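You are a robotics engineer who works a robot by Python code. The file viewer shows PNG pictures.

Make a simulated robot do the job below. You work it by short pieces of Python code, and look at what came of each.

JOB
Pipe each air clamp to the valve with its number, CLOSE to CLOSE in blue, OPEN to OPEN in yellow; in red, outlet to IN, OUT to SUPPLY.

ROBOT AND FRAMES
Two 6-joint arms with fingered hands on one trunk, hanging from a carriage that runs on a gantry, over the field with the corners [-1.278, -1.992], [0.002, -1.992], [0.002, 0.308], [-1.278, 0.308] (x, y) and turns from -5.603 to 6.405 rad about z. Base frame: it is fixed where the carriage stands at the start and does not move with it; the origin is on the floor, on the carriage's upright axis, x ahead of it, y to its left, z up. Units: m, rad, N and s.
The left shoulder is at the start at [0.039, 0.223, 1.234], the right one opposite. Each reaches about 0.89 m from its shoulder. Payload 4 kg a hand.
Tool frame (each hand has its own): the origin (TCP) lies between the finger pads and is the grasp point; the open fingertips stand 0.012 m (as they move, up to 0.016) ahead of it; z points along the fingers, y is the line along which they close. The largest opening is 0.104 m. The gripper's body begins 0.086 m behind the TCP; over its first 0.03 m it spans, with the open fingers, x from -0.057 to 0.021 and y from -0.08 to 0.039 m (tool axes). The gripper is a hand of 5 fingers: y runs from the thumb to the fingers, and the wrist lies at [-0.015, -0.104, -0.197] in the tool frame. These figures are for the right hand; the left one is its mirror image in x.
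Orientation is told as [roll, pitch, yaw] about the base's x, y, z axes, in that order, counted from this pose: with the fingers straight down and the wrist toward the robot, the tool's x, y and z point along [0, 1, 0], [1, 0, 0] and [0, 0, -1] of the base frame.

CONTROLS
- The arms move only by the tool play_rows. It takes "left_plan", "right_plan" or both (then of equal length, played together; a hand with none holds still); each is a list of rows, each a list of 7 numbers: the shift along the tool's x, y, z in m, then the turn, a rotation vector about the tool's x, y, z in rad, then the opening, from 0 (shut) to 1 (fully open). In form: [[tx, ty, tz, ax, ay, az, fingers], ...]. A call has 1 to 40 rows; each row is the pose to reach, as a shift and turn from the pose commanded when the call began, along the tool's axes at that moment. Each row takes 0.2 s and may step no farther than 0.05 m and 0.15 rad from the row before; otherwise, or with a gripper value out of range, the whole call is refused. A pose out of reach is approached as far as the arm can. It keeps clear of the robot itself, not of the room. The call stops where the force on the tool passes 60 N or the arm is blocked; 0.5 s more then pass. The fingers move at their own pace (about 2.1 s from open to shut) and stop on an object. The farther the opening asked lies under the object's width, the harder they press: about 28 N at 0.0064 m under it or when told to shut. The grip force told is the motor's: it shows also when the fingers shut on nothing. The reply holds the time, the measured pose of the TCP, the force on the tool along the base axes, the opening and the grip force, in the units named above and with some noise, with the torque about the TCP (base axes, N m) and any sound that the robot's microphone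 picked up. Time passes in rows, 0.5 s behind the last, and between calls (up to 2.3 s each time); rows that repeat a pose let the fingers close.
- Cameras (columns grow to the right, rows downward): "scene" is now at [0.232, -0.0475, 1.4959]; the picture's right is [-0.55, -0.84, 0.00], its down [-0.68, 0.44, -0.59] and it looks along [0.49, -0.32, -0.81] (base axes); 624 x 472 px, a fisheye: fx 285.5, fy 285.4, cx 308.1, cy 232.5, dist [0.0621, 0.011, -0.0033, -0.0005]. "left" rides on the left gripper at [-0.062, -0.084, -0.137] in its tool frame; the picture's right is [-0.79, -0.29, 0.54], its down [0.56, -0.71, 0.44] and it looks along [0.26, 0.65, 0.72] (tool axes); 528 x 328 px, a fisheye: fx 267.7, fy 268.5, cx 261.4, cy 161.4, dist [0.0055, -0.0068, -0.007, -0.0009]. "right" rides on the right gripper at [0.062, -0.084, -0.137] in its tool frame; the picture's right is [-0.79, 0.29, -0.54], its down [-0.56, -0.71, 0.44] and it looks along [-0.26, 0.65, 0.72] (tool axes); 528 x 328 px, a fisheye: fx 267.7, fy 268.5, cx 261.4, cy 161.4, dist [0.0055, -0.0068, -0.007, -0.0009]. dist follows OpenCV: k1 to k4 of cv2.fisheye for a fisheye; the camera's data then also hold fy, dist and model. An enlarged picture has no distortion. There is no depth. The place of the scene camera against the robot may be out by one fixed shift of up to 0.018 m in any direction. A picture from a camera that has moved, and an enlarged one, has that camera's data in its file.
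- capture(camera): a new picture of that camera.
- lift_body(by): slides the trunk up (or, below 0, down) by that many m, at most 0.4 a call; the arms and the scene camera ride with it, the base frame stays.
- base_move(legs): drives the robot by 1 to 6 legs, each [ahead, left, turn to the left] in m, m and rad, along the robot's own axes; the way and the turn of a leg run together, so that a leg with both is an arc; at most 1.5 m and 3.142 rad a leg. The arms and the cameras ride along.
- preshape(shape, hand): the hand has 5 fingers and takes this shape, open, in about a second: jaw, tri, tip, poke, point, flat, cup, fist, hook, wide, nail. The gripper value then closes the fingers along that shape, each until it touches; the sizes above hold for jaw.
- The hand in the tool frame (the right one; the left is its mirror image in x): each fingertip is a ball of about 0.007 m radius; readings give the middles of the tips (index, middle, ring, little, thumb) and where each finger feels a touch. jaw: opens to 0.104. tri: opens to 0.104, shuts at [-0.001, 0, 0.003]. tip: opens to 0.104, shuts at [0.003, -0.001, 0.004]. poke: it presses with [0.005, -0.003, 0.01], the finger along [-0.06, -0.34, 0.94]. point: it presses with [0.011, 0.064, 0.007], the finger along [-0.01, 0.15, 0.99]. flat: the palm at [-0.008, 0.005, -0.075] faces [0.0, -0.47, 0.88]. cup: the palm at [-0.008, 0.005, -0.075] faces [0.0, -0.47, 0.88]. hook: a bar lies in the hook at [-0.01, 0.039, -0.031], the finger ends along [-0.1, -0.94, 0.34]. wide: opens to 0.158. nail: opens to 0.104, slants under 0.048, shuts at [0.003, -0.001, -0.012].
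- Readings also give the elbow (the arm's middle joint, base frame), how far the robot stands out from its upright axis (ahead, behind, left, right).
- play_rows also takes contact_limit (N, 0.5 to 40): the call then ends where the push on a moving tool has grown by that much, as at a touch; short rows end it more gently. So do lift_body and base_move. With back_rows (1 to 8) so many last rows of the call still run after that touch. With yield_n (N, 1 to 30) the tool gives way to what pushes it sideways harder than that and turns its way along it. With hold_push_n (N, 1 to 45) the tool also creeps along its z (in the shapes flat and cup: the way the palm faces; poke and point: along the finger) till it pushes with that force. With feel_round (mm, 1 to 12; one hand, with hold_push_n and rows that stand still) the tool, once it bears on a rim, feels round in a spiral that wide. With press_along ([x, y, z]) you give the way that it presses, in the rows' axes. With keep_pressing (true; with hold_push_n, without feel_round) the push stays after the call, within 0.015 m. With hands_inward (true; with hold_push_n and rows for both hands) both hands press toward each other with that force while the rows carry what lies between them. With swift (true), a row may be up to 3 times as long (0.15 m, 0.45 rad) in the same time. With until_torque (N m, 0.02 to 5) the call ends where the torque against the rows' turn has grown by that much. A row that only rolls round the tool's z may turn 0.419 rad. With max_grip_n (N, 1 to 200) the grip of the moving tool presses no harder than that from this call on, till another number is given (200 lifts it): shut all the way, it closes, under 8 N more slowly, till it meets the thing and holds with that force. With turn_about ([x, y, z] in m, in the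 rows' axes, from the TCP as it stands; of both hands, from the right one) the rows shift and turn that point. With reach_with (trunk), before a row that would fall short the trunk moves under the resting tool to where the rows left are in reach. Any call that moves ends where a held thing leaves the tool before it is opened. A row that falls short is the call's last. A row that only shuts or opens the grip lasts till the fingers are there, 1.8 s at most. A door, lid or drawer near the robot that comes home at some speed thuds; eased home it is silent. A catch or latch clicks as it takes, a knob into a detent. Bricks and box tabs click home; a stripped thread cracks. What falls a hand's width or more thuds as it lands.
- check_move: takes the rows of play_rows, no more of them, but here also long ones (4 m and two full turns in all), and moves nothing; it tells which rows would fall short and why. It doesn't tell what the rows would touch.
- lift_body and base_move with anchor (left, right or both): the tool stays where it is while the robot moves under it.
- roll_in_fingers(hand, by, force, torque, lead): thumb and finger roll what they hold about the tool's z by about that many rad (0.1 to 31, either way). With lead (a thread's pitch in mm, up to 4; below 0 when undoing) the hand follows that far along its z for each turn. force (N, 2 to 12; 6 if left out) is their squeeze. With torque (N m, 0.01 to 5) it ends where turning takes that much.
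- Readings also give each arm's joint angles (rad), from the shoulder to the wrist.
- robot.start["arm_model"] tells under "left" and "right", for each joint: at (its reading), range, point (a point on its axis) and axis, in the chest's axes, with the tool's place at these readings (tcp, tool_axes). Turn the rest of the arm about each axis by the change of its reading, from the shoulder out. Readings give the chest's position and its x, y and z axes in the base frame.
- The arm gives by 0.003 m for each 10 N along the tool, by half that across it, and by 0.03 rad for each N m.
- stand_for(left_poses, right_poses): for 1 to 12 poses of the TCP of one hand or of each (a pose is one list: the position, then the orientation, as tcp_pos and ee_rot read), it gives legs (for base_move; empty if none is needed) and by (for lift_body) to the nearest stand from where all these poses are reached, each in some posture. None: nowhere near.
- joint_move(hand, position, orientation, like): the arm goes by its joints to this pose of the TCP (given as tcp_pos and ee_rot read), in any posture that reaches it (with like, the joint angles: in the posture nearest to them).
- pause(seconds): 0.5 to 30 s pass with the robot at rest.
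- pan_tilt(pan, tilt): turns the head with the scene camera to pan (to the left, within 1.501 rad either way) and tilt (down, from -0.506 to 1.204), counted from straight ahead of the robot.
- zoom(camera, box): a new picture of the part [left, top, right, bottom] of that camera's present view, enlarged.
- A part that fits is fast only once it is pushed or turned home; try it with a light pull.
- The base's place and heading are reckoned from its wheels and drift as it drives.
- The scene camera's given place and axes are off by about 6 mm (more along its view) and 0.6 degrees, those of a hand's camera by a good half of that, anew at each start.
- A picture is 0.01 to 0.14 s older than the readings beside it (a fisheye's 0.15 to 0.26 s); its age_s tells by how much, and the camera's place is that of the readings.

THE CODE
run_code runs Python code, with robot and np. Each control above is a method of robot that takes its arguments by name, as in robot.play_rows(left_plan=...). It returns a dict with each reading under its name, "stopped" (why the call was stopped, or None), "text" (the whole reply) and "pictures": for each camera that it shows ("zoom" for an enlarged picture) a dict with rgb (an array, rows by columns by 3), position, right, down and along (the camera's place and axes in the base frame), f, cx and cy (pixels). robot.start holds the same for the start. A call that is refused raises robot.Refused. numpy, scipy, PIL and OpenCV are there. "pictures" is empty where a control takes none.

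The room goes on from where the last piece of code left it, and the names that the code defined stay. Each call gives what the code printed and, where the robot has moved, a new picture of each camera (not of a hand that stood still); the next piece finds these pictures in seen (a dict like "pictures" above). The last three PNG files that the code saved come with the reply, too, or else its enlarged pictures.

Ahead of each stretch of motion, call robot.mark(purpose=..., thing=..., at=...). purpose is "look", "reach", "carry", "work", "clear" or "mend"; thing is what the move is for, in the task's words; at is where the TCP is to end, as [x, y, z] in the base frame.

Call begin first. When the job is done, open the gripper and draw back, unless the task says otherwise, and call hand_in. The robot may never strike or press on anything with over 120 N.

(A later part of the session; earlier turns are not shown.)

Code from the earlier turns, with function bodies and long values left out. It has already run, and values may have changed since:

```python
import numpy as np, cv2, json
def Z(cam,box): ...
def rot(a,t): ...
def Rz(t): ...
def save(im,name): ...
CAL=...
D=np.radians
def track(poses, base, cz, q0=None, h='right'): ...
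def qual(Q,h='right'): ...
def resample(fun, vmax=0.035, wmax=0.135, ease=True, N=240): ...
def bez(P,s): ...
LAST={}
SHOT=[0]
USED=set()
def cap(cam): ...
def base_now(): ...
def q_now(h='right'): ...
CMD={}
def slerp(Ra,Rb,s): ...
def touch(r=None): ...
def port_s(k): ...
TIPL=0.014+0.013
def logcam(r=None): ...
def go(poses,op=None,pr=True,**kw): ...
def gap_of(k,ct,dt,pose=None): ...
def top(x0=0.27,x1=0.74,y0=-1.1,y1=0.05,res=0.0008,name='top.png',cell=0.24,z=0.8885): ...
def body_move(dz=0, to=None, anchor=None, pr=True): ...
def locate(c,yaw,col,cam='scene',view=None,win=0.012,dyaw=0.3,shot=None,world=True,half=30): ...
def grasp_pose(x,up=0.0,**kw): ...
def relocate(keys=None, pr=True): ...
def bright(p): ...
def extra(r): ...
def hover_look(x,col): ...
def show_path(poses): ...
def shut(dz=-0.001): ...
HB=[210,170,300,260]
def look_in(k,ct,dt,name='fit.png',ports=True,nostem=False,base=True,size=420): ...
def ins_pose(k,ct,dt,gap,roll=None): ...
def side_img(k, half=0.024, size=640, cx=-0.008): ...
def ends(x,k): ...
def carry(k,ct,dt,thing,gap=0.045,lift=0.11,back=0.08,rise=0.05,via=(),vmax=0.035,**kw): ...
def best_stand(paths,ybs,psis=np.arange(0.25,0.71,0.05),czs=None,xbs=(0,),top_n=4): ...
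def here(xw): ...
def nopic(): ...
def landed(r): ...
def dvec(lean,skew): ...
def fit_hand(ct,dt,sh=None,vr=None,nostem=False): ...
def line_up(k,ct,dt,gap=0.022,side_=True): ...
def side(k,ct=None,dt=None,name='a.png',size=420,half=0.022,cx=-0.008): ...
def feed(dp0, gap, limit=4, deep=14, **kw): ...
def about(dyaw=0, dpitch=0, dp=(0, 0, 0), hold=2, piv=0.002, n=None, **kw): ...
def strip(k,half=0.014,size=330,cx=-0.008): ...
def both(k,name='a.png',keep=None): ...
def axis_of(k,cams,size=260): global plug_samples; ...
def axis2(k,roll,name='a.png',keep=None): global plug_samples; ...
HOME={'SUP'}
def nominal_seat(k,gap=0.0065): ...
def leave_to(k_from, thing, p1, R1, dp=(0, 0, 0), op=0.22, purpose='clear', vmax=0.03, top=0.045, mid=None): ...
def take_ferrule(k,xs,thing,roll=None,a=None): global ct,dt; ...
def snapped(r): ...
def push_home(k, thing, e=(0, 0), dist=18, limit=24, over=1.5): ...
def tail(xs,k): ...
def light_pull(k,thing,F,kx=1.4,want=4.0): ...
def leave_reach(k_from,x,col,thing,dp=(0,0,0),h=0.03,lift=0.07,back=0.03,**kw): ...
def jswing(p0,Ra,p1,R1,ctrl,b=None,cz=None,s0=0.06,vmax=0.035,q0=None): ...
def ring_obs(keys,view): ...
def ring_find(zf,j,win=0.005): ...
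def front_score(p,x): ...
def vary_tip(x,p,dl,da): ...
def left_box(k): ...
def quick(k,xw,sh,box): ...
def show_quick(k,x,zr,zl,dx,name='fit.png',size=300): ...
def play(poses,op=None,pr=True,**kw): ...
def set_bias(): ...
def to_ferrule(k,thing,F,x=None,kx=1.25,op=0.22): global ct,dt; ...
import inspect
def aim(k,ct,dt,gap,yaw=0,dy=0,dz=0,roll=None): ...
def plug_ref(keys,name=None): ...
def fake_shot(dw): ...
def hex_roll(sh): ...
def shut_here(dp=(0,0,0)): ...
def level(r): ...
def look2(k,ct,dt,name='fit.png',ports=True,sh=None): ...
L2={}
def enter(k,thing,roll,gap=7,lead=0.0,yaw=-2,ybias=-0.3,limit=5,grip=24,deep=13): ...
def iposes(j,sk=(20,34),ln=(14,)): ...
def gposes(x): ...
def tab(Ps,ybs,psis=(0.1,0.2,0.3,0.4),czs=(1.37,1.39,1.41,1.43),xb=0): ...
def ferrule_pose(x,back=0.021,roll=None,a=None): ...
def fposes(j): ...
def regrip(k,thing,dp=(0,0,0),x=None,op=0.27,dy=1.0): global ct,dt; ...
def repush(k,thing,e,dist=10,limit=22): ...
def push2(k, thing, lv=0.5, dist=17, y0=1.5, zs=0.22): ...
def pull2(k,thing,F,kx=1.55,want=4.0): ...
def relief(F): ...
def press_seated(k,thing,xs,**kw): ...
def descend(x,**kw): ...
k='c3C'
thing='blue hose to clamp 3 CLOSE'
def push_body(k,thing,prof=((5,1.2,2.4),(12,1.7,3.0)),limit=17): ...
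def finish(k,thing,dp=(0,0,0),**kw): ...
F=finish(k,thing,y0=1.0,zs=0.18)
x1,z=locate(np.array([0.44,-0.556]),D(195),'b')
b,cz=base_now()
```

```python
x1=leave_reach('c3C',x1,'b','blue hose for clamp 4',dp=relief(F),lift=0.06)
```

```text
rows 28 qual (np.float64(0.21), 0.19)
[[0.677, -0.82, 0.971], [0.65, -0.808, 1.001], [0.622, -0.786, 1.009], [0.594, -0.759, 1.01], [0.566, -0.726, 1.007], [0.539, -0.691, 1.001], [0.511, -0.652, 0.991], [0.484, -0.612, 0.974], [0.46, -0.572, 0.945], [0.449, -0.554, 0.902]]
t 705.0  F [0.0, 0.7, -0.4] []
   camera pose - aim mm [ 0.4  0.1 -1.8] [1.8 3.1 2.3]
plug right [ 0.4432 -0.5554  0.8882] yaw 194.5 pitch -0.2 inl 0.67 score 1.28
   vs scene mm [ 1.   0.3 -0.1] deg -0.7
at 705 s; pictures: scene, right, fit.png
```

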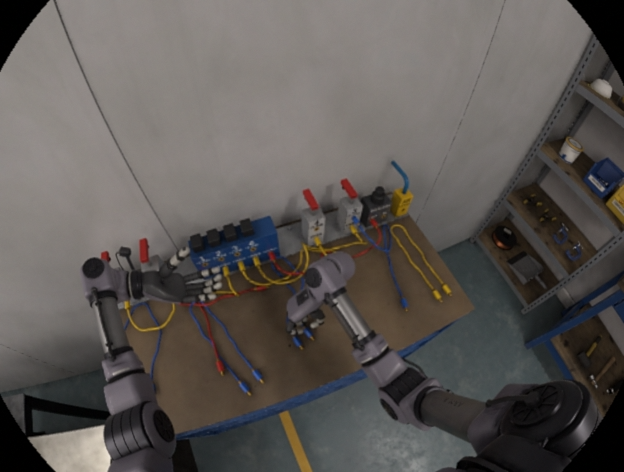

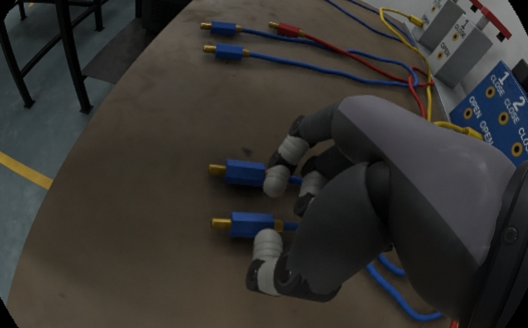

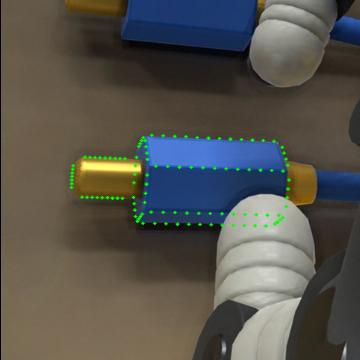

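```python
r=descend(x1);print(landed(r))
if landed(r):r=shut()
save(bright(Z('right',HB))['rgb'],'r.png')
```

```text
t 706.5  tcp [0.4509, -0.5546, 0.8742] aim [ 0.4503 -0.5536  0.872 ] mean F [-1.85, 1.21, 6.93] T [0.14, -0.04, 0.0]
   tips [[0.0072, 0.0167, -0.0124], [-0.0106, -0.0043, -0.0467], [0.0008, -0.0202, -0.0133]] touch [[0.0042, 0.0218, -0.0072], None, None, None, None]
True
t 708.4  tcp [0.4504, -0.5553, 0.873] F [-1.5, -0.1, 5.9] [-1.13, -0.31, 4.43] w 0.0112 grip 28.2 []
   tips [[0.0069, 0.0101, -0.0136], [-0.0105, -0.0046, -0.0572], [-0.0009, -0.0126, -0.0145]] touch [[0.0049, 0.0072, -0.0137], None, None, None, [0.0006, -0.0082, -0.0138]]
at 708 s; pictures: scene, right, r.png
```

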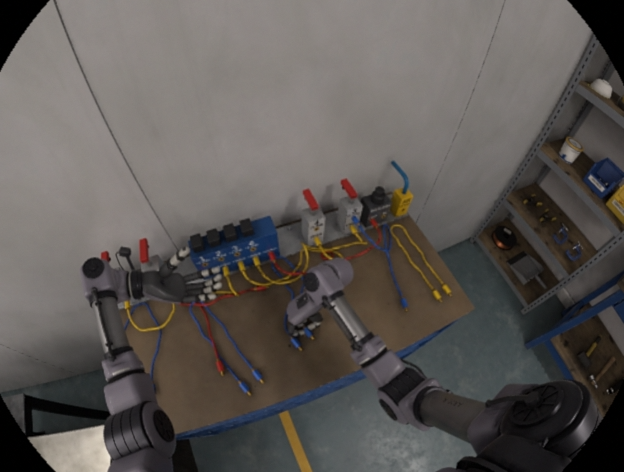

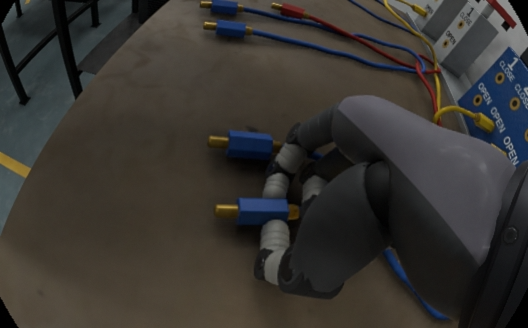

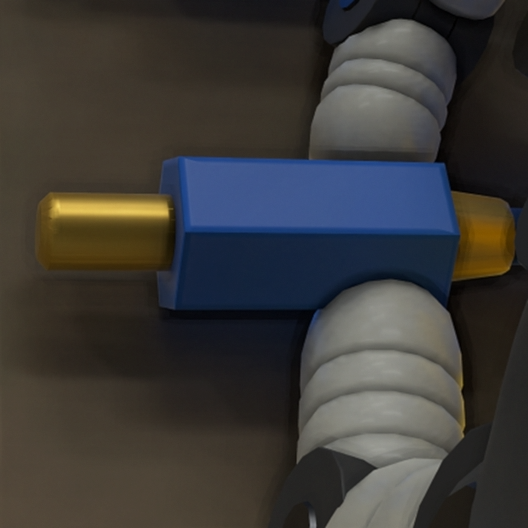

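```python
k='c4C';thing='blue hose to clamp 4 CLOSE';dt=dvec(15,24);ct=np.array([0.0035,-0.0013,-0.0127])+dt*0.007;RI=D(-9);PIT=D(2)
r=carry(k,ct,dt,thing,gap=0.032,lift=0.08,back=0.08,rise=0.0,via=[np.array([0.39,-0.68,0.98])],max_grip_n=200);touch()
ct,dt=look2(k,ct,dt);set_bias()
```

```text
carry rows [(28, (np.float64(0.3), 0.22)), (29, (np.float64(0.23), 0.22))]
t 714.5  F [-0.3, 0.4, -1.2] w 0.0112 grip 12.5 []
   tips [[0.0074, 0.0094, -0.0137], [-0.0102, -0.0022, -0.0584], [0.0015, -0.0128, -0.0142]] touch [[0.0052, 0.0062, -0.0129], None, None, None, [0.002, -0.0076, -0.0121]]
pnp ['c4C'] shift mm [-1.5 -0.3 -0.1] rms 0.07
held [ 12.6  -4.9 -13.5] lean 10.6 skew 19.0 low by -1.1 | tip rel port [-32.7  -4.7   6.3] reading [-30.8  -4.7   7.2] yaw,pitch [-5.5  5.9] | scores right 0.79 left 0.62 ring 0.15 [0. 4.] dl 2.8 dx 0.5
   aim minus true, mm [ 1.4 -0.6 -0.2]
at 714 s; pictures: scene, right, fit.png
```

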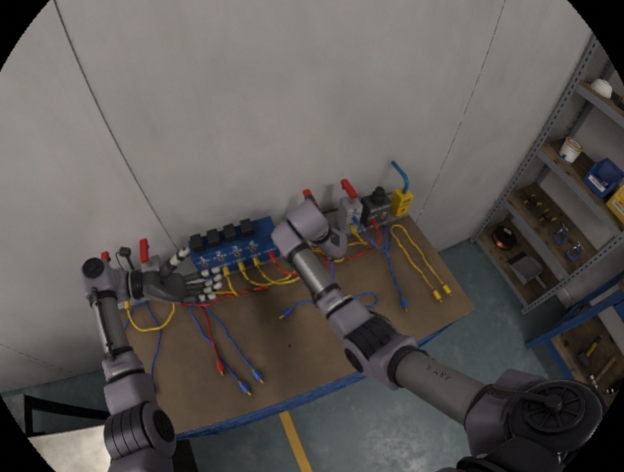

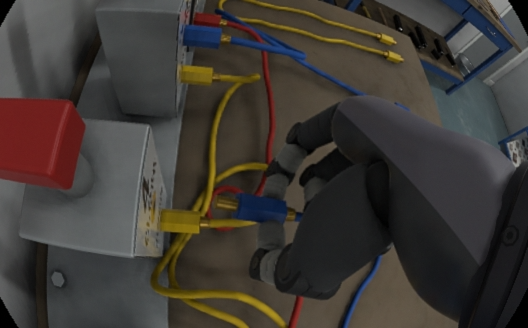

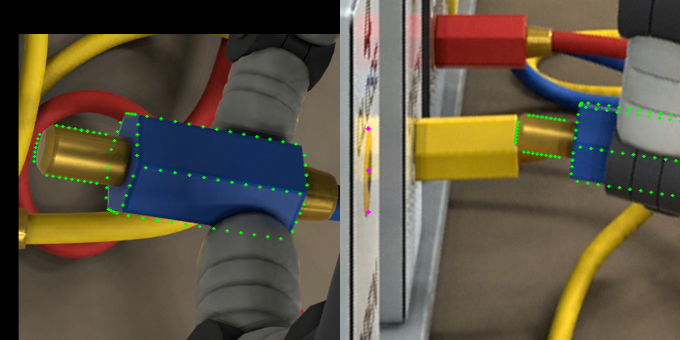

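```python
PIT=D(2);b,cz=base_now();print(qual(track([aim(k,ct,dt,g,yaw=0) for g in(7,-14)],b,cz,q_now())))
r=enter(k,thing,L2['x'][5],yaw=0.5,grip=26,limit=7,deep=12);touch();both(k)
```

```text
(np.float64(0.37), 0.2)
t 715.5 quick: tip [-5.8 -0.   2.7] yaw,pitch [0.4 2. ] scores [0.55 0.32 0.06 2.8 ]
   tips [[0.0074, 0.0094, -0.0137], [-0.0102, -0.0022, -0.0584], [0.0015, -0.0128, -0.0142]] touch [[0.0061, 0.0062, -0.0126], None, None, None, [0.0022, -0.0077, -0.0128]]
at 716 s; pictures: scene, right, fit.png, a.png
```

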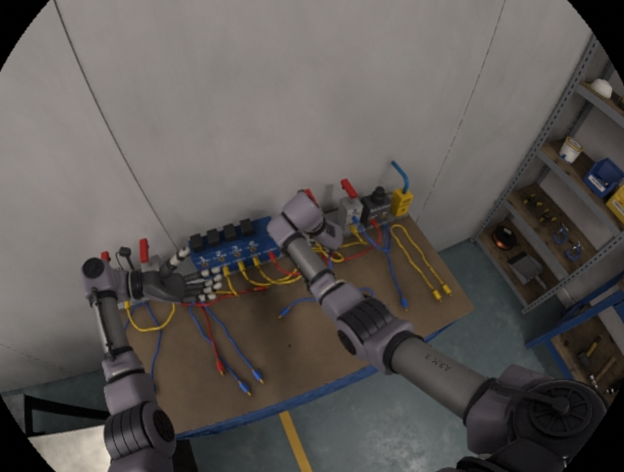

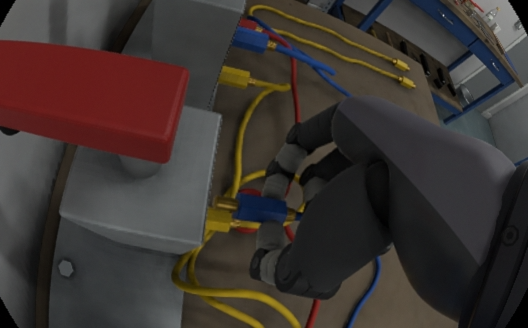

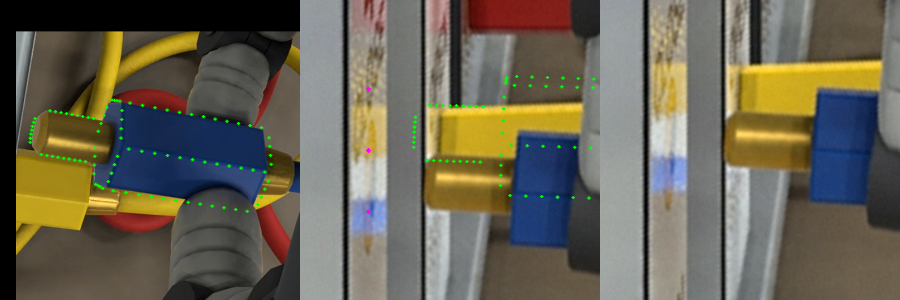

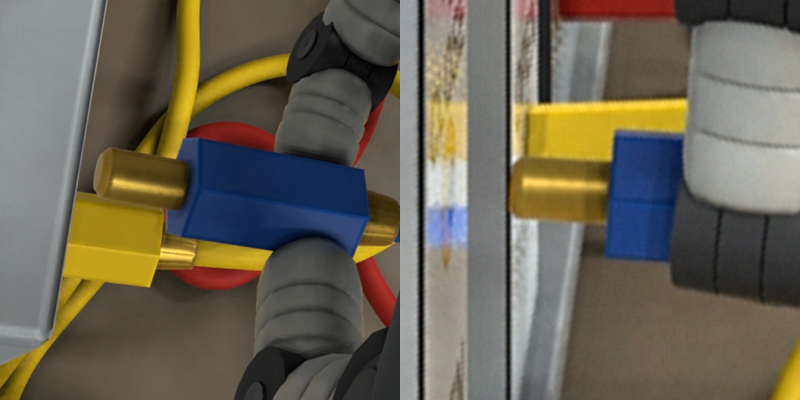

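```python
src=inspect.getsource(look2).replace("zl['position']=zl['position']-(zl['right']*du[0]+zl['down']*du[1])*n/zl['f']","L2['corr']=-(zl['right']*du[0]+zl['down']*du[1])*n/zl['f'];zl['position']=zl['position']+L2['corr']")
import linecache
def redef(src,tag=[0]):
    tag[0]+=1;fn='<redef%d>'%tag[0];linecache.cache[fn]=(len(src),None,src.splitlines(True),fn);exec(compile(src,fn,'exec'),globals())
redef(src)
redef(inspect.getsource(quick).replace("du,sr,n=ring_find(zl,k)","zl['position']=zl['position']+L2.get('corr',0);du,sr,n=ring_find(zl,k,win=0.0012)"))
r=feed((0,-0.3,-1.4),7.5,limit=7,deep=12);touch();both(k)
```

```text
feed t 718.1 stopped in row 10  of 10 F [-2.4, -0.8, -1.7] grip 26.0 tip [ 8.8 -2.9 -3.3] []
   tips [[0.0074, 0.0094, -0.0137], [-0.0102, -0.0022, -0.0584], [-0.0004, -0.0119, -0.0135]] touch [[0.005, 0.0069, -0.0128], None, None, None, [0.0006, -0.0072, -0.0149]]
at 718 s; pictures: scene, right, a.png
```

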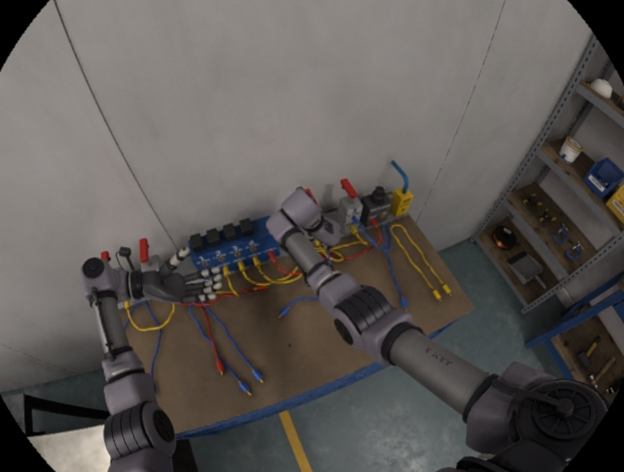

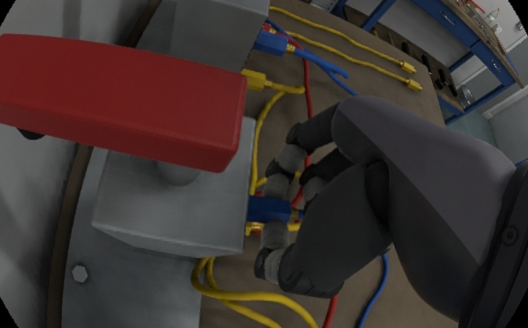

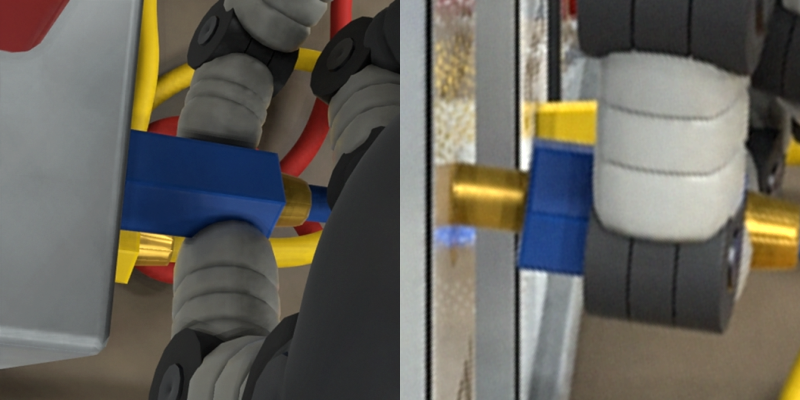

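```python
pa=CMD['p'].copy();Rn=CMD['R'].copy()
r=play([(pa+np.array(d)/1000,Rn) for d in ((0.8,0.3,2.0),(2.5,0.5,3.5),(4.5,0.6,4.0),(4.5,0.6,4.0),(4.5,0.6,4.0))],0.0,pr=False);print(r['right_mean force'],gap_of(k,ct,dt));touch();both(k)
```

```text
[-5.84, -2.12, -1.09] [ 9.3 -1.1 -0.3]
   tips [[0.0074, 0.0094, -0.0137], [-0.0102, -0.0022, -0.0584], [-0.0013, -0.0113, -0.0138]] touch [[0.0053, 0.0066, -0.0122], None, None, None, [0.0003, -0.0067, -0.0138]]
at 719 s; pictures: scene, right, a.png
```

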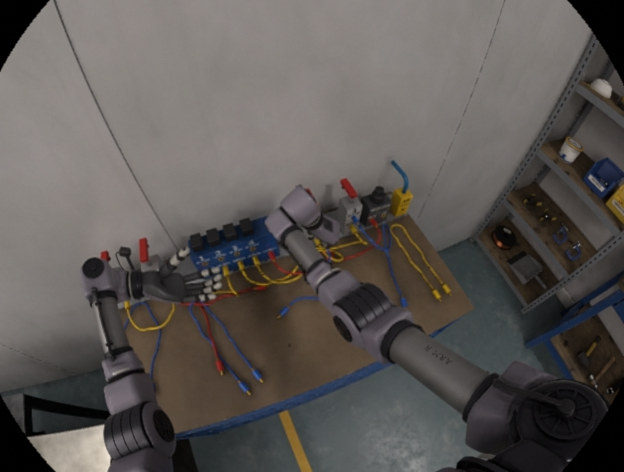

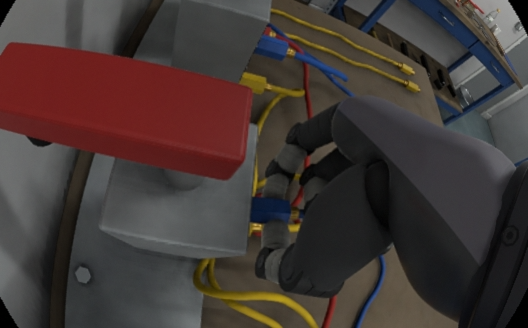

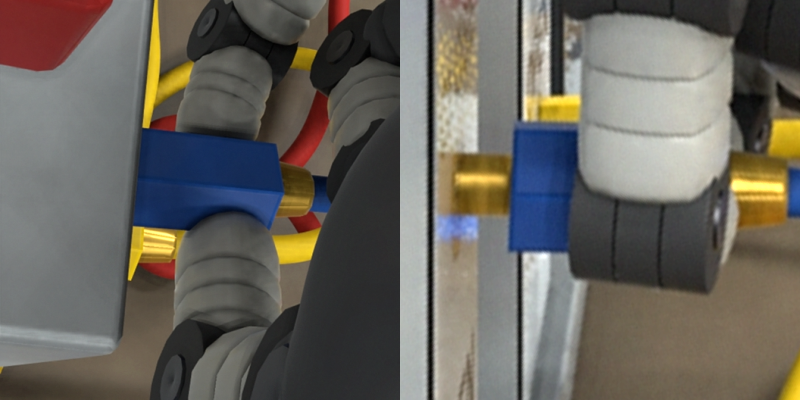

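```python
r=regrip(k,thing,dp=(1.2,0,0.2),x=nominal_seat(k,0.0068),op=0.24);both(k)
```

```text
t 721.6  F [0.6, 0.1, 0.0] None tip [ 8.1 -0.7 -0.3] []
at 722 s; pictures: scene, right, a.png
```

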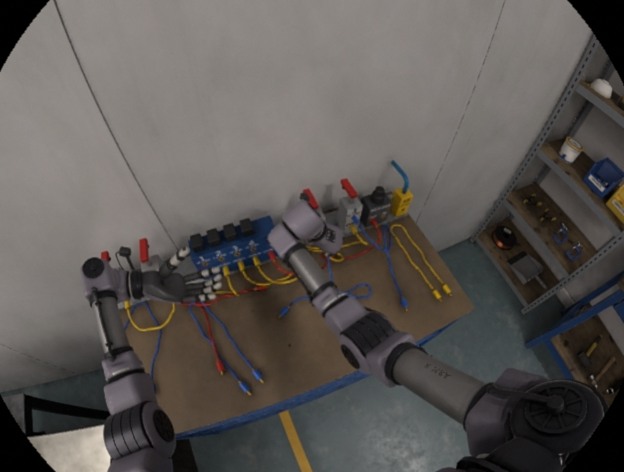

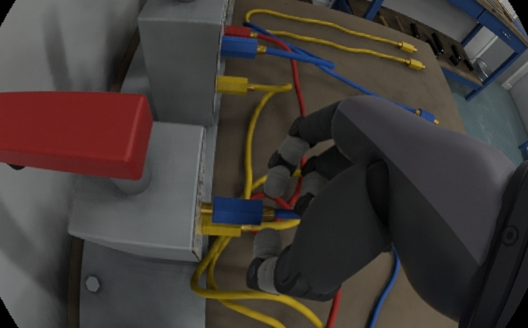

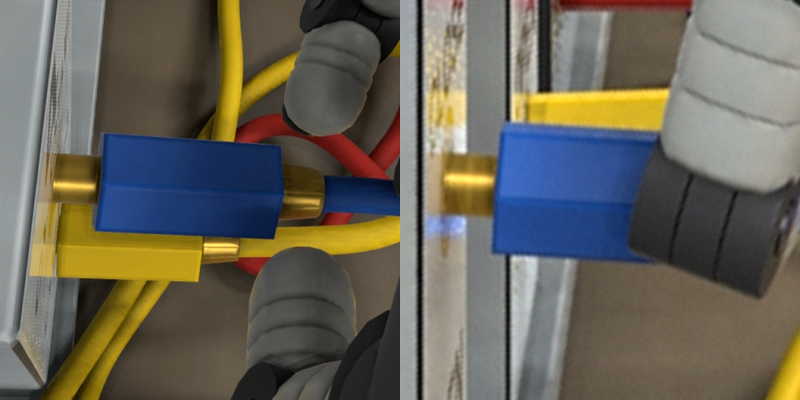

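```python
F=finish(k,thing,dp=(-1,0,-1.2),y0=1.0,zs=0.19,dist=18)
```

```text
shut t 723.8 F [-0.6, -0.3, -0.1] w 0.0018 grip 12.5
   tips [[0.0056, 0.0057, -0.0117], [-0.0093, -0.0034, -0.055], [0.0005, -0.0106, -0.0133]] touch [[0.005, 0.0012, -0.011], None, None, None, [0.0027, -0.0053, -0.0112]]
level 1.4000000000000001
push t 725.9  from [ 5.2  0.  -1.2] F [-22.02  -3.49  -0.01] grip 28.0 tip [13.4 -0.1 -0.3] ['heard: snap']
glide [-16.8  -3.1  -4. ] t 727.2 F [ 6.21 -0.1  -0.43] grip 28.4 tip [10.6 -0.3  2.1]
at 727 s; pictures: scene, right, a.png
```

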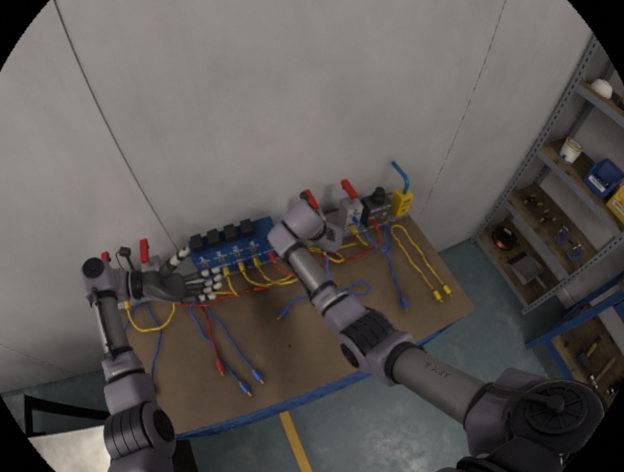

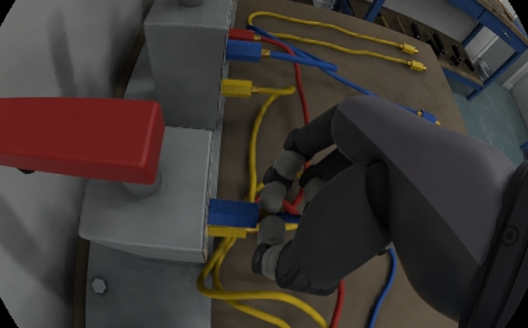

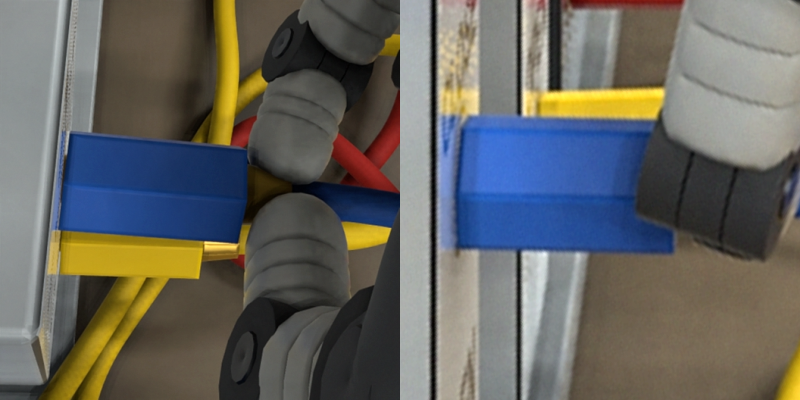

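```python
USED.add('c4C');top(0.30,0.74,-1.08,-0.25,res=0.0009)
x1,z=locate(np.array([0.396,-0.856]),D(175),'b',win=0.02,dyaw=0.4);x1[3]%=2*np.pi
ybs=np.arange(-0.30,-0.09,0.04);print(ybs)
for n_,Ps in (('v3C',iposes('v3C',sk=(20,32),ln=(10,16))+[fposes('v3C')]),('v4C',iposes('v4C',sk=(20,32),ln=(10,16))+[fposes('v4C')])):
    print(n_);tab(Ps,ybs,psis=(0.15,0.2,0.25,0.3),czs=(1.40,1.42,1.44))
```

```text
plug scene [ 0.4117 -0.8599  0.8883] yaw 167.9 pitch 0.2 inl 0.94 score 1.32
[-0.3  -0.26 -0.22 -0.18 -0.14 -0.1 ]
v3C
0.15  . . . 3 3 . |  . . . . . . |  . . . . . .
0.20  . 3 2 2 3 3 |  . . 3 4 4 3 |  . . . . . .
0.25  2 2 2 2 2 2 |  2 3 3 3 3 4 |  . 1 4 4 4 4
0.30  1 1 1 1 1 2 |  2 2 2 2 2 3 |  3 3 3 3 4 4
v4C
0.15  . 1 3 3 . . |  . . . . . . |  . . . . . .
0.20  2 2 3 3 3 4 |  . 4 4 4 2 . |  . . . . . .
0.25  2 2 2 2 3 3 |  3 3 3 3 4 5 |  3 4 4 4 4 .
0.30  1 1 1 1 2 3 |  2 2 2 3 3 4 |  3 3 3 4 4 5
at 727 s; pictures: top.png
```

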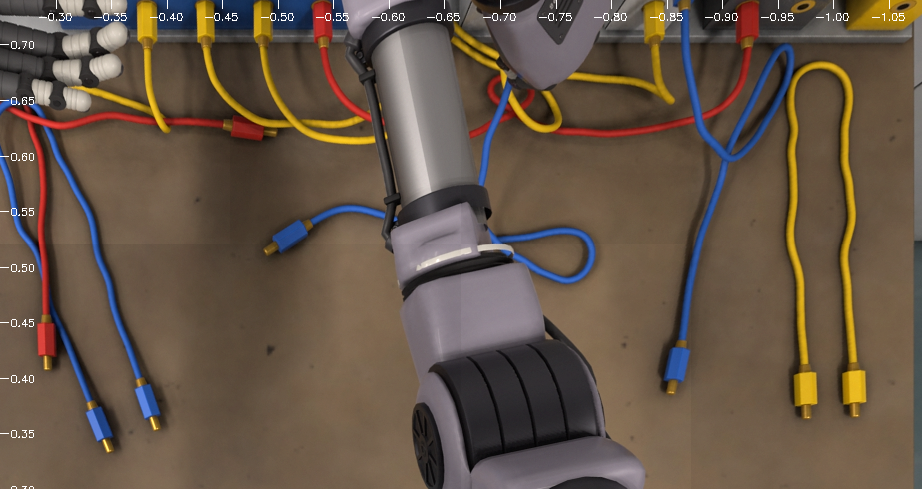

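```python
xc,z=locate(np.array([0.528,-0.512]),D(122),'b',win=0.015,dyaw=0.3);xc[3]%=2*np.pi
ybs=np.arange(-0.36,-0.23,0.02);print(ybs)
for n_,Ps in (('BD-L',[gposes(x1)]),('BC-L',[gposes(xc)]),('v3C',iposes('v3C',sk=(20,30),ln=(11,16))+[fposes('v3C')]),('v4C',iposes('v4C',sk=(20,30),ln=(11,16))+[fposes('v4C')])):
    print(n_);tab(Ps,ybs,psis=(0.2,0.25,0.3,0.35),czs=(1.40,1.42,1.44))
nopic()
```

```text
plug scene [ 0.5273 -0.5118  0.8883] yaw 122.7 pitch 0.0 inl 0.94 score 1.36
[-0.36 -0.34 -0.32 -0.3  -0.28 -0.26 -0.24]
BD-L
0.20  9 9 7 3 . . . |  9 8 5 . . . . |  9 5 . . . . .
0.25  9 9 7 4 . . . |  9 8 5 . . . . |  9 6 . . . . .
0.30  8 8 7 4 . . . |  9 8 6 . . . . |  9 6 0 . . . .
0.35  7 7 7 5 . . . |  9 8 6 . . . . |  9 7 1 . . . .
BC-L
0.20  9 9 9 9 9 9 9 |  9 9 9 9 9 9 9 |  9 9 9 9 9 9 9
0.25  9 9 9 9 9 9 9 |  9 9 9 9 9 9 9 |  9 9 9 9 9 9 9
0.30  9 9 9 9 9 9 9 |  9 9 9 9 9 9 9 |  9 9 9 9 9 9 9
0.35  9 9 9 9 9 9 9 |  9 9 9 9 9 9 9 |  9 9 9 9 9 9 9
v3C
0.20  . . . 3 3 3 3 |  . . . . . 4 4 |  . . . . . . .
0.25  . 3 2 2 2 2 2 |  . . 3 3 3 3 3 |  . . . . 3 4 4
0.30  2 2 2 1 1 1 1 |  3 3 3 3 2 2 2 |  . . 4 4 4 4 3
0.35  1 1 1 1 1 0 0 |  2 2 2 2 2 2 2 |  4 3 3 3 3 3 3
v4C
0.20  2 3 3 3 3 3 3 |  . . 3 4 4 4 4 |  . . . . . 2 3
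0.25  2 2 2 2 2 2 2 |  3 3 3 3 3 3 3 |  . 1 4 4 4 4 4
0.30  2 1 1 1 1 1 1 |  3 3 2 2 2 2 2 |  4 4 4 4 3 3 4
0.35  1 1 1 0 0 0 1 |  2 2 2 2 2 2 2 |  3 3 3 3 3 3 3
at 727 s; pictures: n.png
```

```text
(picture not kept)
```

```python
def before(p,R,to):
    # the pose that the drive to stand `to` will carry to p,R
    b0=np.array(LAST['robot x, y, heading']);Rr=Rz(b0[2]-to[2]);return Rr@(p-np.r_[to[:2],0])+np.r_[b0[:2],0],Rr@R
def leave_swing(k_from,thing,p1,R1,at,dp=(0,0,0),lift=0.06,back=0.03,over=0.03,purpose='reach'):
    p0=CMD['p']+np.array(dp);Rn=CMD['R'].copy();q=p0+[0,0,0.0015];b,cz=base_now()
    path=jswing(q,Rn,p1,R1,[q+[-0.006,0,lift],q+[-back-0.05,0,lift],p1+[0,0,over]],s0=0.12)
    ql=qual(track(path,b,cz,q_now()));print('rows',len(path),'qual',ql);show_path(path)
    if ql[0]<0.05:raise RuntimeError('poor path')
    robot.mark(purpose=purpose,thing=thing,at=np.array(at).tolist());r=go([(p0,Rn),(q,Rn)]+path,0.22,pr=False);logcam();USED.add(k_from);print('t',r['time'],r['stopped'] or '','F',r['right_ft_force'],extra(r));return r
to=np.array([0.0,-0.325,0.29]);G,RG=grasp_pose(xc);p1,R1=before(G+[0,0,0.10],RG,to);print(p1)
r=leave_swing('c4C','blue hose of clamp 4',p1,R1,G,dp=relief(F))
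body_move(to=to);sh,v=relocate()
top(0.35,0.74,-0.95,-0.35,res=0.0009)
```

```text
[ 0.5081 -0.6984  0.9721]
rows 18 qual (np.float64(0.39), 0.2)
[[0.674, -0.691, 0.972], [0.653, -0.691, 1.0], [0.628, -0.691, 1.01], [0.605, -0.692, 1.012], [0.583, -0.693, 1.011], [0.562, -0.695, 1.007], [0.542, -0.696, 1.001], [0.523, -0.697, 0.992], [0.509, -0.698, 0.978]]
t 731.7  F [0.0, 0.1, -0.1] []
t 733.3 stop None | tcp [ 0.5293 -0.52    0.9729] F [0.7, -0.2, 0.2] w 0.0236 g 0.0 q [-0.08  0.46  1.98  0.54 -1.24  0.42] cz 1.4203
   base [-0.0031 -0.3314  0.289 ]
   aim-meas [-0.4 -0.9 -1. ] [-4.9 -2.8  0.1]
stand 7 ports ['v1C', 'v2C', 'c1C', 'v3C', 'v4C', 'v1O', 'c1O', 'IN', 'AIR'] drift mm [-0.5 -0.7  1.2] was [-0.4 -1.5  0.6] rms px 0.34
at 733 s; pictures: scene, right, left, top.png
```

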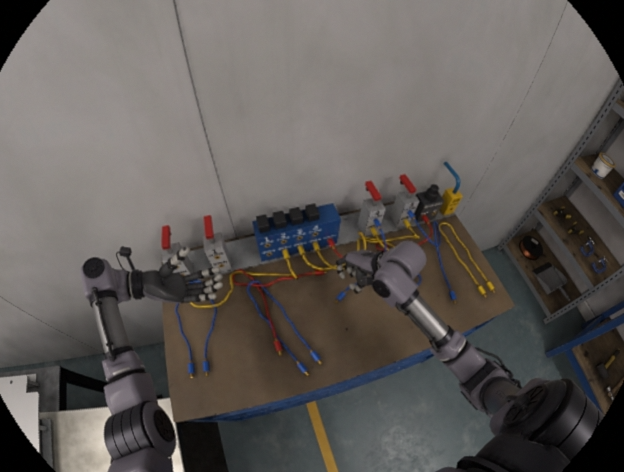

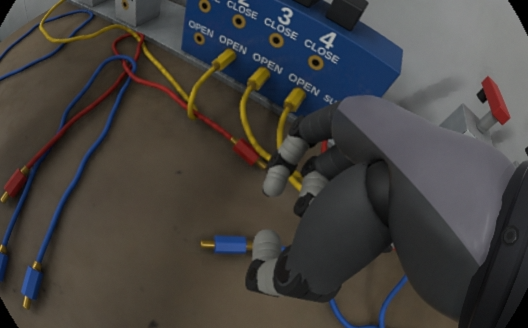

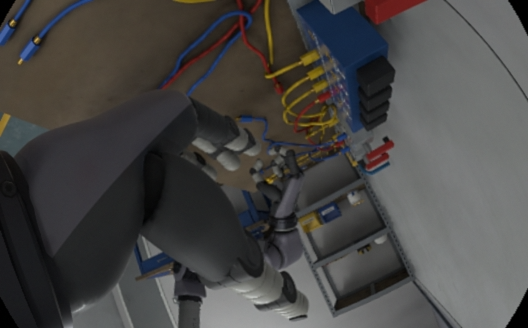

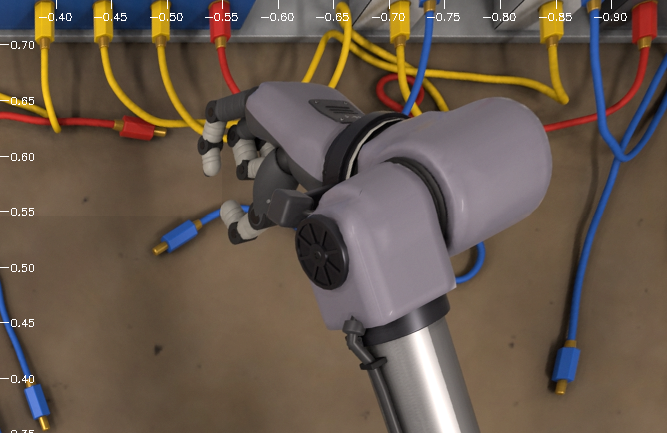

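```python
xc,z=locate(np.array([0.528,-0.512]),D(122),'b',win=0.015,dyaw=0.3);x1=hover_look(xc,'b');x1[3]%=2*np.pi
def descend(x,**kw):
    G,RG=grasp_pose(x,**kw);p0=CMD['p'].copy();Ra=CMD['R'].copy();h=p0[2]-G[2]
    poses=resample(lambda s:(bez([p0,G+[0,0,max(0.024,0.6*h)],G+[0,0,0.016],G],s),slerp(Ra,RG,min(1,1.6*s))),max(0.009,h/6),0.09,N=20)+[(G,RG)]*2
    r=go(poses,None,pr=False);print('t',r['time'],r['stopped'] or '','tcp',r['right_tcp_pos'],'aim',np.round(G,4),'mean F',r.get('right_mean force'),'T',r['right_torque']);touch();return r
def pick(x,**kw):
    r=descend(x,**kw);ok=landed(r);print('landed',ok)
    if ok:r=shut()
    save(cv2.resize(bright(Z('right',HB))['rgb'],(360,360),interpolation=cv2.INTER_AREA),'r.png');return r
if np.linalg.norm((x1-xc)[:2])<0.004:r=pick(x1)
```

```text
plug scene [ 0.5274 -0.511   0.8883] yaw 122.7 pitch 0.0 inl 0.94 score 1.31
   camera pose - aim mm [0.9 1.3 0.1] [ 5.8 -1.   0.3]
plug right [ 0.528  -0.5101  0.8883] yaw 122.5 pitch -0.4 inl 0.92 score 1.39
   vs scene mm [ 0.5  0.9 -0. ] deg -0.2
t 735.6  tcp [0.5321, -0.5159, 0.8747] aim [ 0.5319 -0.5162  0.872 ] mean F [-1.22, 1.12, 5.76] T [0.04, -0.14, 0.01]
   tips [[0.0074, 0.016, -0.0131], [-0.0099, -0.0041, -0.0471], [0.0011, -0.019, -0.0124]] touch [[0.0037, 0.02, -0.007], None, None, None, [-0.0043, -0.0136, -0.0059]]
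landed True
t 736.9  tcp [0.532, -0.5169, 0.8728] F [-1.8, -0.2, 5.1] [0.5, 0.8, 4.45] w 0.0126 grip 27.9 []
   tips [[0.0074, 0.0091, -0.0148], [-0.0097, -0.0035, -0.0524], [-0.0009, -0.0119, -0.0154]] touch [[0.0058, 0.0071, -0.0139], None, None, None, [-0.0004, -0.0076, -0.0133]]
at 737 s; pictures: scene, right, fit.png, r.png
```

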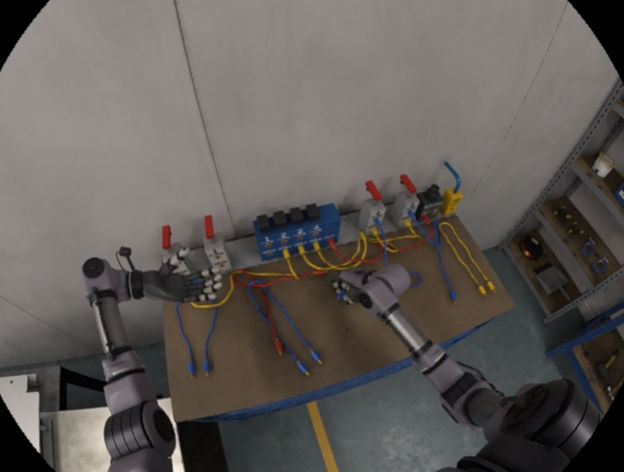

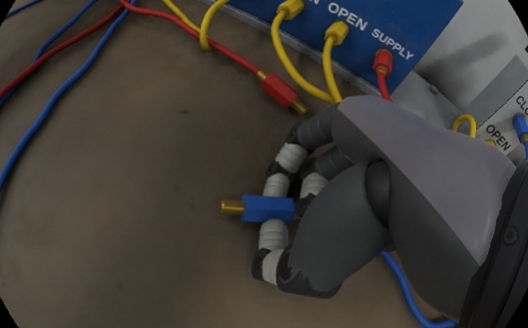

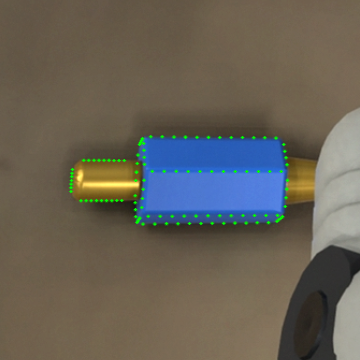

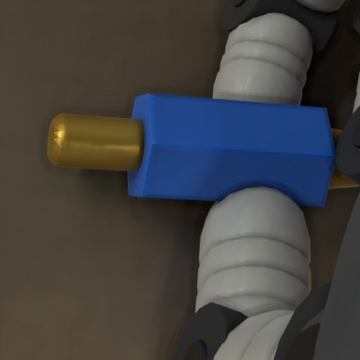

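```python
k='v4C';dt=dvec(12,22);ct=np.array([0.0035,-0.0013,-0.0150])+dt*0.007
c_,d_=look_in(k,ct,dt,ports=False,base=False,size=340)
```

```text
held [  8.5  -2.6 -14.4] tip [ 32.4 -12.5  -6.6] lean 16.8 skew 22.6 | tip rel port [-195.4   -4.8  -86.2] yaw,pitch [121.2   0.3] [(0.82, 0.84, 0.3), (0.82, 0.85, 0.3), (0.82, 0.86, 0.4)]
at 737 s; pictures: fit.png
```

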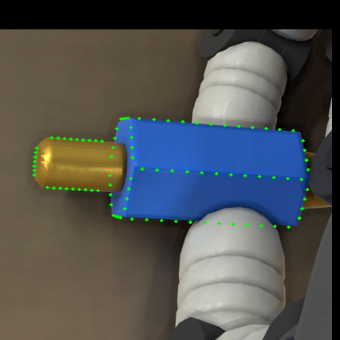

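```python
def feed(dp0,gap,limit=4,deep=14,rise=0.3,left=0.05,**kw):
    pa=CMD['p'].copy();Rn=CMD['R'].copy();yw=port_s(k)[1];e=np.array([np.cos(yw),np.sin(yw),0]);A=[];a=0
    while a<gap+deep-0.5:a=min(gap+deep,a+float(np.clip((gap-3-a)*0.45,2,5)));A.append(a)
    poses=[(pa+e*a/1000+np.array(dp0)/1000*min(1,a/max(3,0.6*gap))+np.array([0,left,rise])*max(0,a-gap-2)/1000,Rn) for a in A]
    r=go(poses+poses[-1:],0.0,pr=False,contact_limit=limit,**kw);print('feed t',r['time'],(r['stopped'] or '')[:18],'of',len(poses),'F',r['right_ft_force'],'grip',r['right_grip_force'],'tip',gap_of(k,ct,dt),extra(r));return r
thing='blue hose of clamp 4 to valve 4 CLOSE';ct,dt=c_,dvec(14,23);PIT=D(2)
r=carry(k,ct,dt,thing,gap=0.032,lift=0.08,back=0.06,rise=0.0,max_grip_n=200);touch()
ct,dt=look2(k,ct,dt);set_bias()
```

```text
carry rows [(19, (np.float64(0.25), 0.2)), (19, (np.float64(0.23), 0.2))]
t 741.3  F [-0.5, -1.7, 0.0] w 0.0083 grip 12.6 []
   tips [[0.0072, 0.0091, -0.0128], [-0.0097, -0.0022, -0.0586], [-0.0016, -0.0124, -0.0139]] touch [[0.0048, 0.0058, -0.0126], None, None, None, [-0.0002, -0.0081, -0.0129]]
pnp ['v4C'] shift mm [-3.2  1.7 -0.3] rms 0.14
held [  7.4  -3.6 -13.3] lean 13.6 skew 30.5 low by -1.1 | tip rel port [-34.    5.3  -0.7] reading [-33.4   3.2  -0.9] yaw,pitch [7.2 3.1] | scores right 0.66 left 0.67 ring 0.26 [1. 9.] dl 1.5 dx -0.5
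   aim minus true, mm [ 0.6 -1.6  0.3]
at 745 s; pictures: scene, right, fit.png
```

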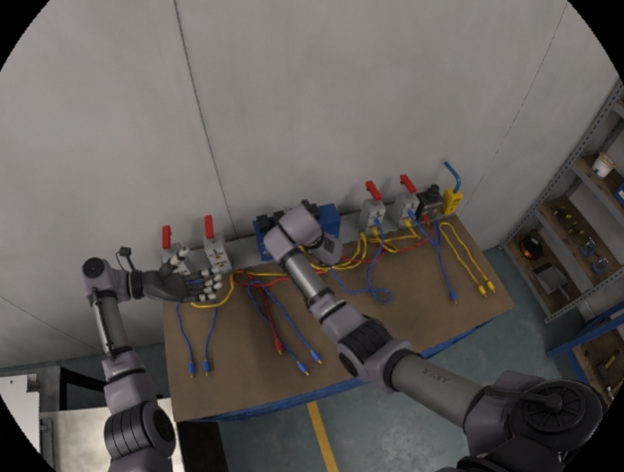

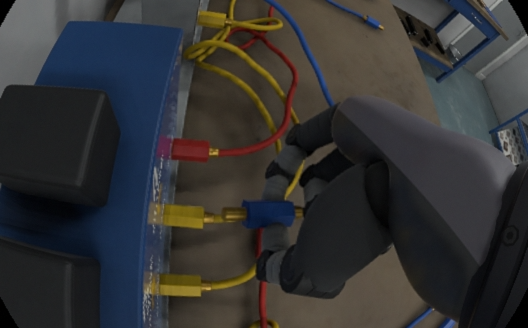

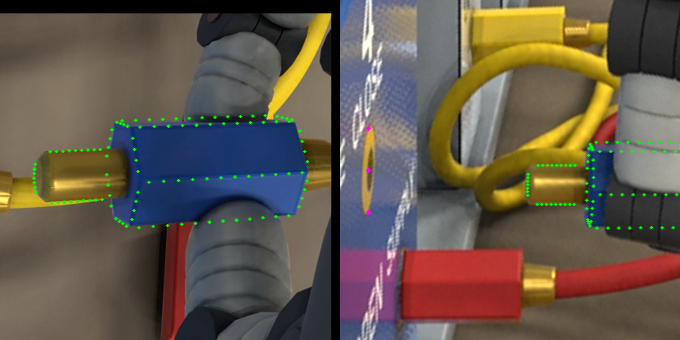

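```python
e_=plug_ref(['v3O','SUP']);v=cap('right');print('pnp shift, world mm',np.round(np.c_[v['right'],v['down'],v['along']]@CAL['shot'][('right',SHOT[0])][:3]*1000,1),CAL['shot'][('right',SHOT[0])][3:])
```

```text
v3O score 0.47 [ 2.2 -1.8 -0. ] yaw 1.9
SUP score 0.60 [ 3.2 -2.2 -0. ] yaw 2.2
pnp shift, world mm [-3.2  1.7 -0.3] [-0.0003  0.0004 -0.0002]
at 752 s; pictures: ref.png
```

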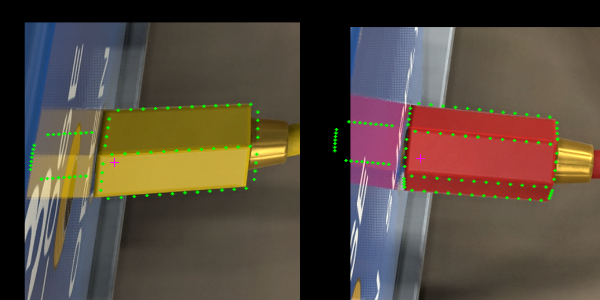

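```python
PIT=D(2.5);b,cz=base_now();print(qual(track([aim(k,ct,dt,g,yaw=-1) for g in(7,-14)],b,cz,q_now())))
r=enter(k,thing,L2['x'][5],yaw=-1.5,grip=26,limit=8,deep=11.5);touch();both(k)
```

```text
(np.float64(0.28), 0.21)
t 755.7 quick: tip [-9.   2.7 -1.9] yaw,pitch [-0.6  2.5] scores [ 0.38  0.22  0.14 -2.  ]
   tips [[0.0072, 0.0091, -0.0128], [-0.0097, -0.0022, -0.0586], [-0.0019, -0.013, -0.0132]] touch [[0.0045, 0.0051, -0.0125], None, None, None, [-0.0001, -0.0095, -0.0126]]
at 758 s; pictures: scene, right, fit.png, a.png
```

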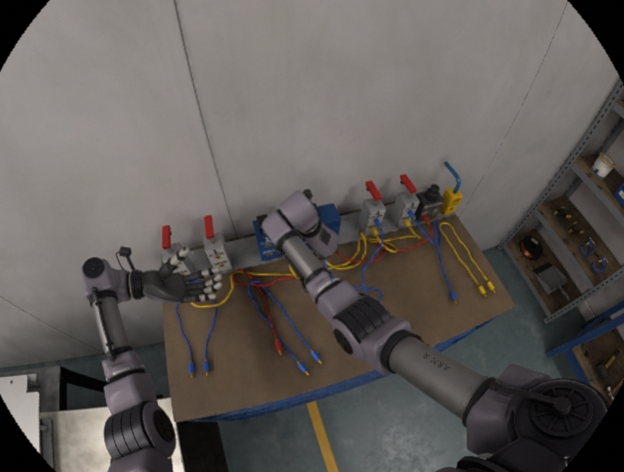

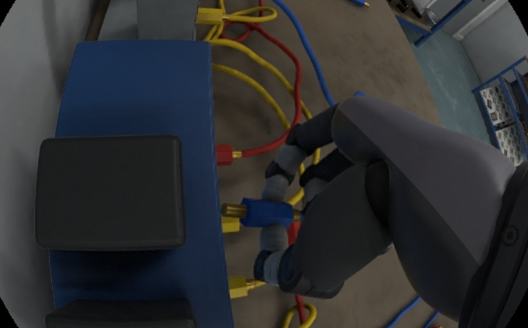

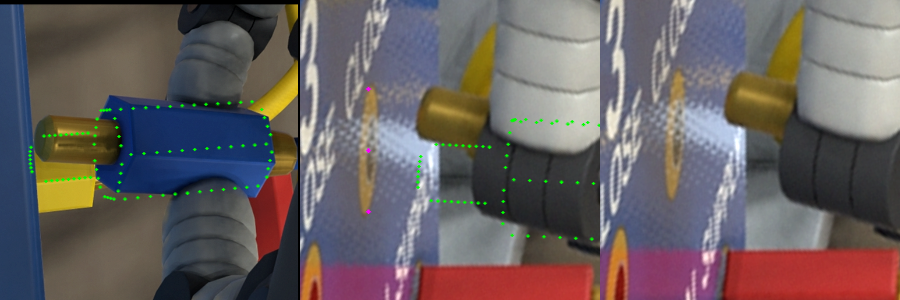

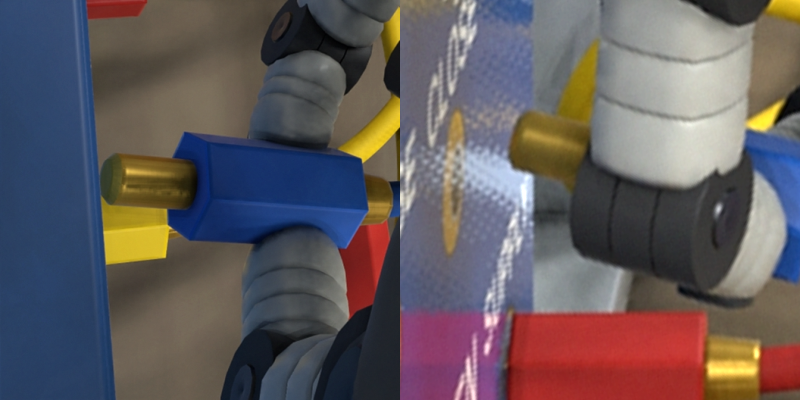

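```python
ct,dt=look2(k,np.array([0.007,-0.004,-0.014]),dvec(0,30),ports=False,sh=SHOT[0])
b,cz=base_now()
for dp_ in (0,3,6,9):
    Rr=rot([0,1.,0],D(dp_));tp=CMD['p']+CMD['R']@(ct+TIPL*dt);print(dp_,qual(track([(tp+Rr@(CMD['p']-tp)+[g,0,z_],Rr@CMD['R']) for g,z_ in((0,-0.005),(0.02,0.002))],b,cz,q_now())))
```

```text
held [  7.5  -4.5 -13.6] lean 2.7 skew 28.1 low by -0.9 | tip rel port [-9.4  0.5  6.2] reading [-6.8 -1.9  5. ] yaw,pitch [-5.7 13.2] | scores right 0.76 left 0.50 ring 0.14 [1. 9.] dl 1.4 dx 0.5
0 (np.float64(0.29), 0.16)
3 (np.float64(0.27), 0.19)
6 (np.float64(0.26), 0.25)
9 (-9, 9)
at 761 s; pictures: fit.png
```

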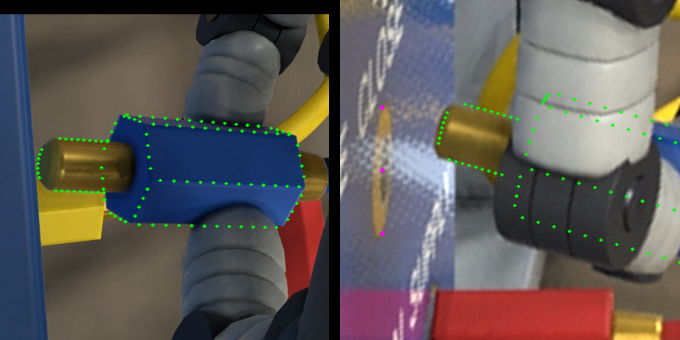

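```python
def tip_to(e,dyaw=0,dpitch=0):
    X,yw=port_s(k);pa=CMD['p'];Ra=CMD['R'];tp=pa+Ra@(ct+TIPL*dt);Rr=Rz(D(dyaw))@rot([0,-1.,0],D(dpitch));return X+np.array(e)/1000+Rr@(pa-tp),Rr@Ra
poses=[tip_to((-7.5,0.3,3),2),tip_to((-5,0,0),4),tip_to((-2.5,-0.2,-0.5),4),tip_to((0,-0.2,-0.3),4),tip_to((2,-0.2,0.3),4),tip_to((3.5,-0.2,1.0),4)]
robot.mark(purpose='work',thing=thing,at=ins_pose(k,ct,dt,-0.006)[0].tolist())
r=go(poses+poses[-1:]*2,0.0,pr=False,contact_limit=6);print(r['time'],r['stopped'],r.get('right_mean force'),r['right_ft_force'],gap_of(k,ct,dt));touch();both(k)
```

```text
762.8 None [-3.3, -0.26, -0.96] [-4.1, -1.2, -0.8] [ 5.4 -3.6 -0.8]
   tips [[0.0072, 0.0091, -0.0128], [-0.0097, -0.0022, -0.0586], [-0.004, -0.0116, -0.0142]] touch [[0.0049, 0.0053, -0.0129], None, None, None, [-0.001, -0.0071, -0.0141]]
at 763 s; pictures: scene, right, a.png
```

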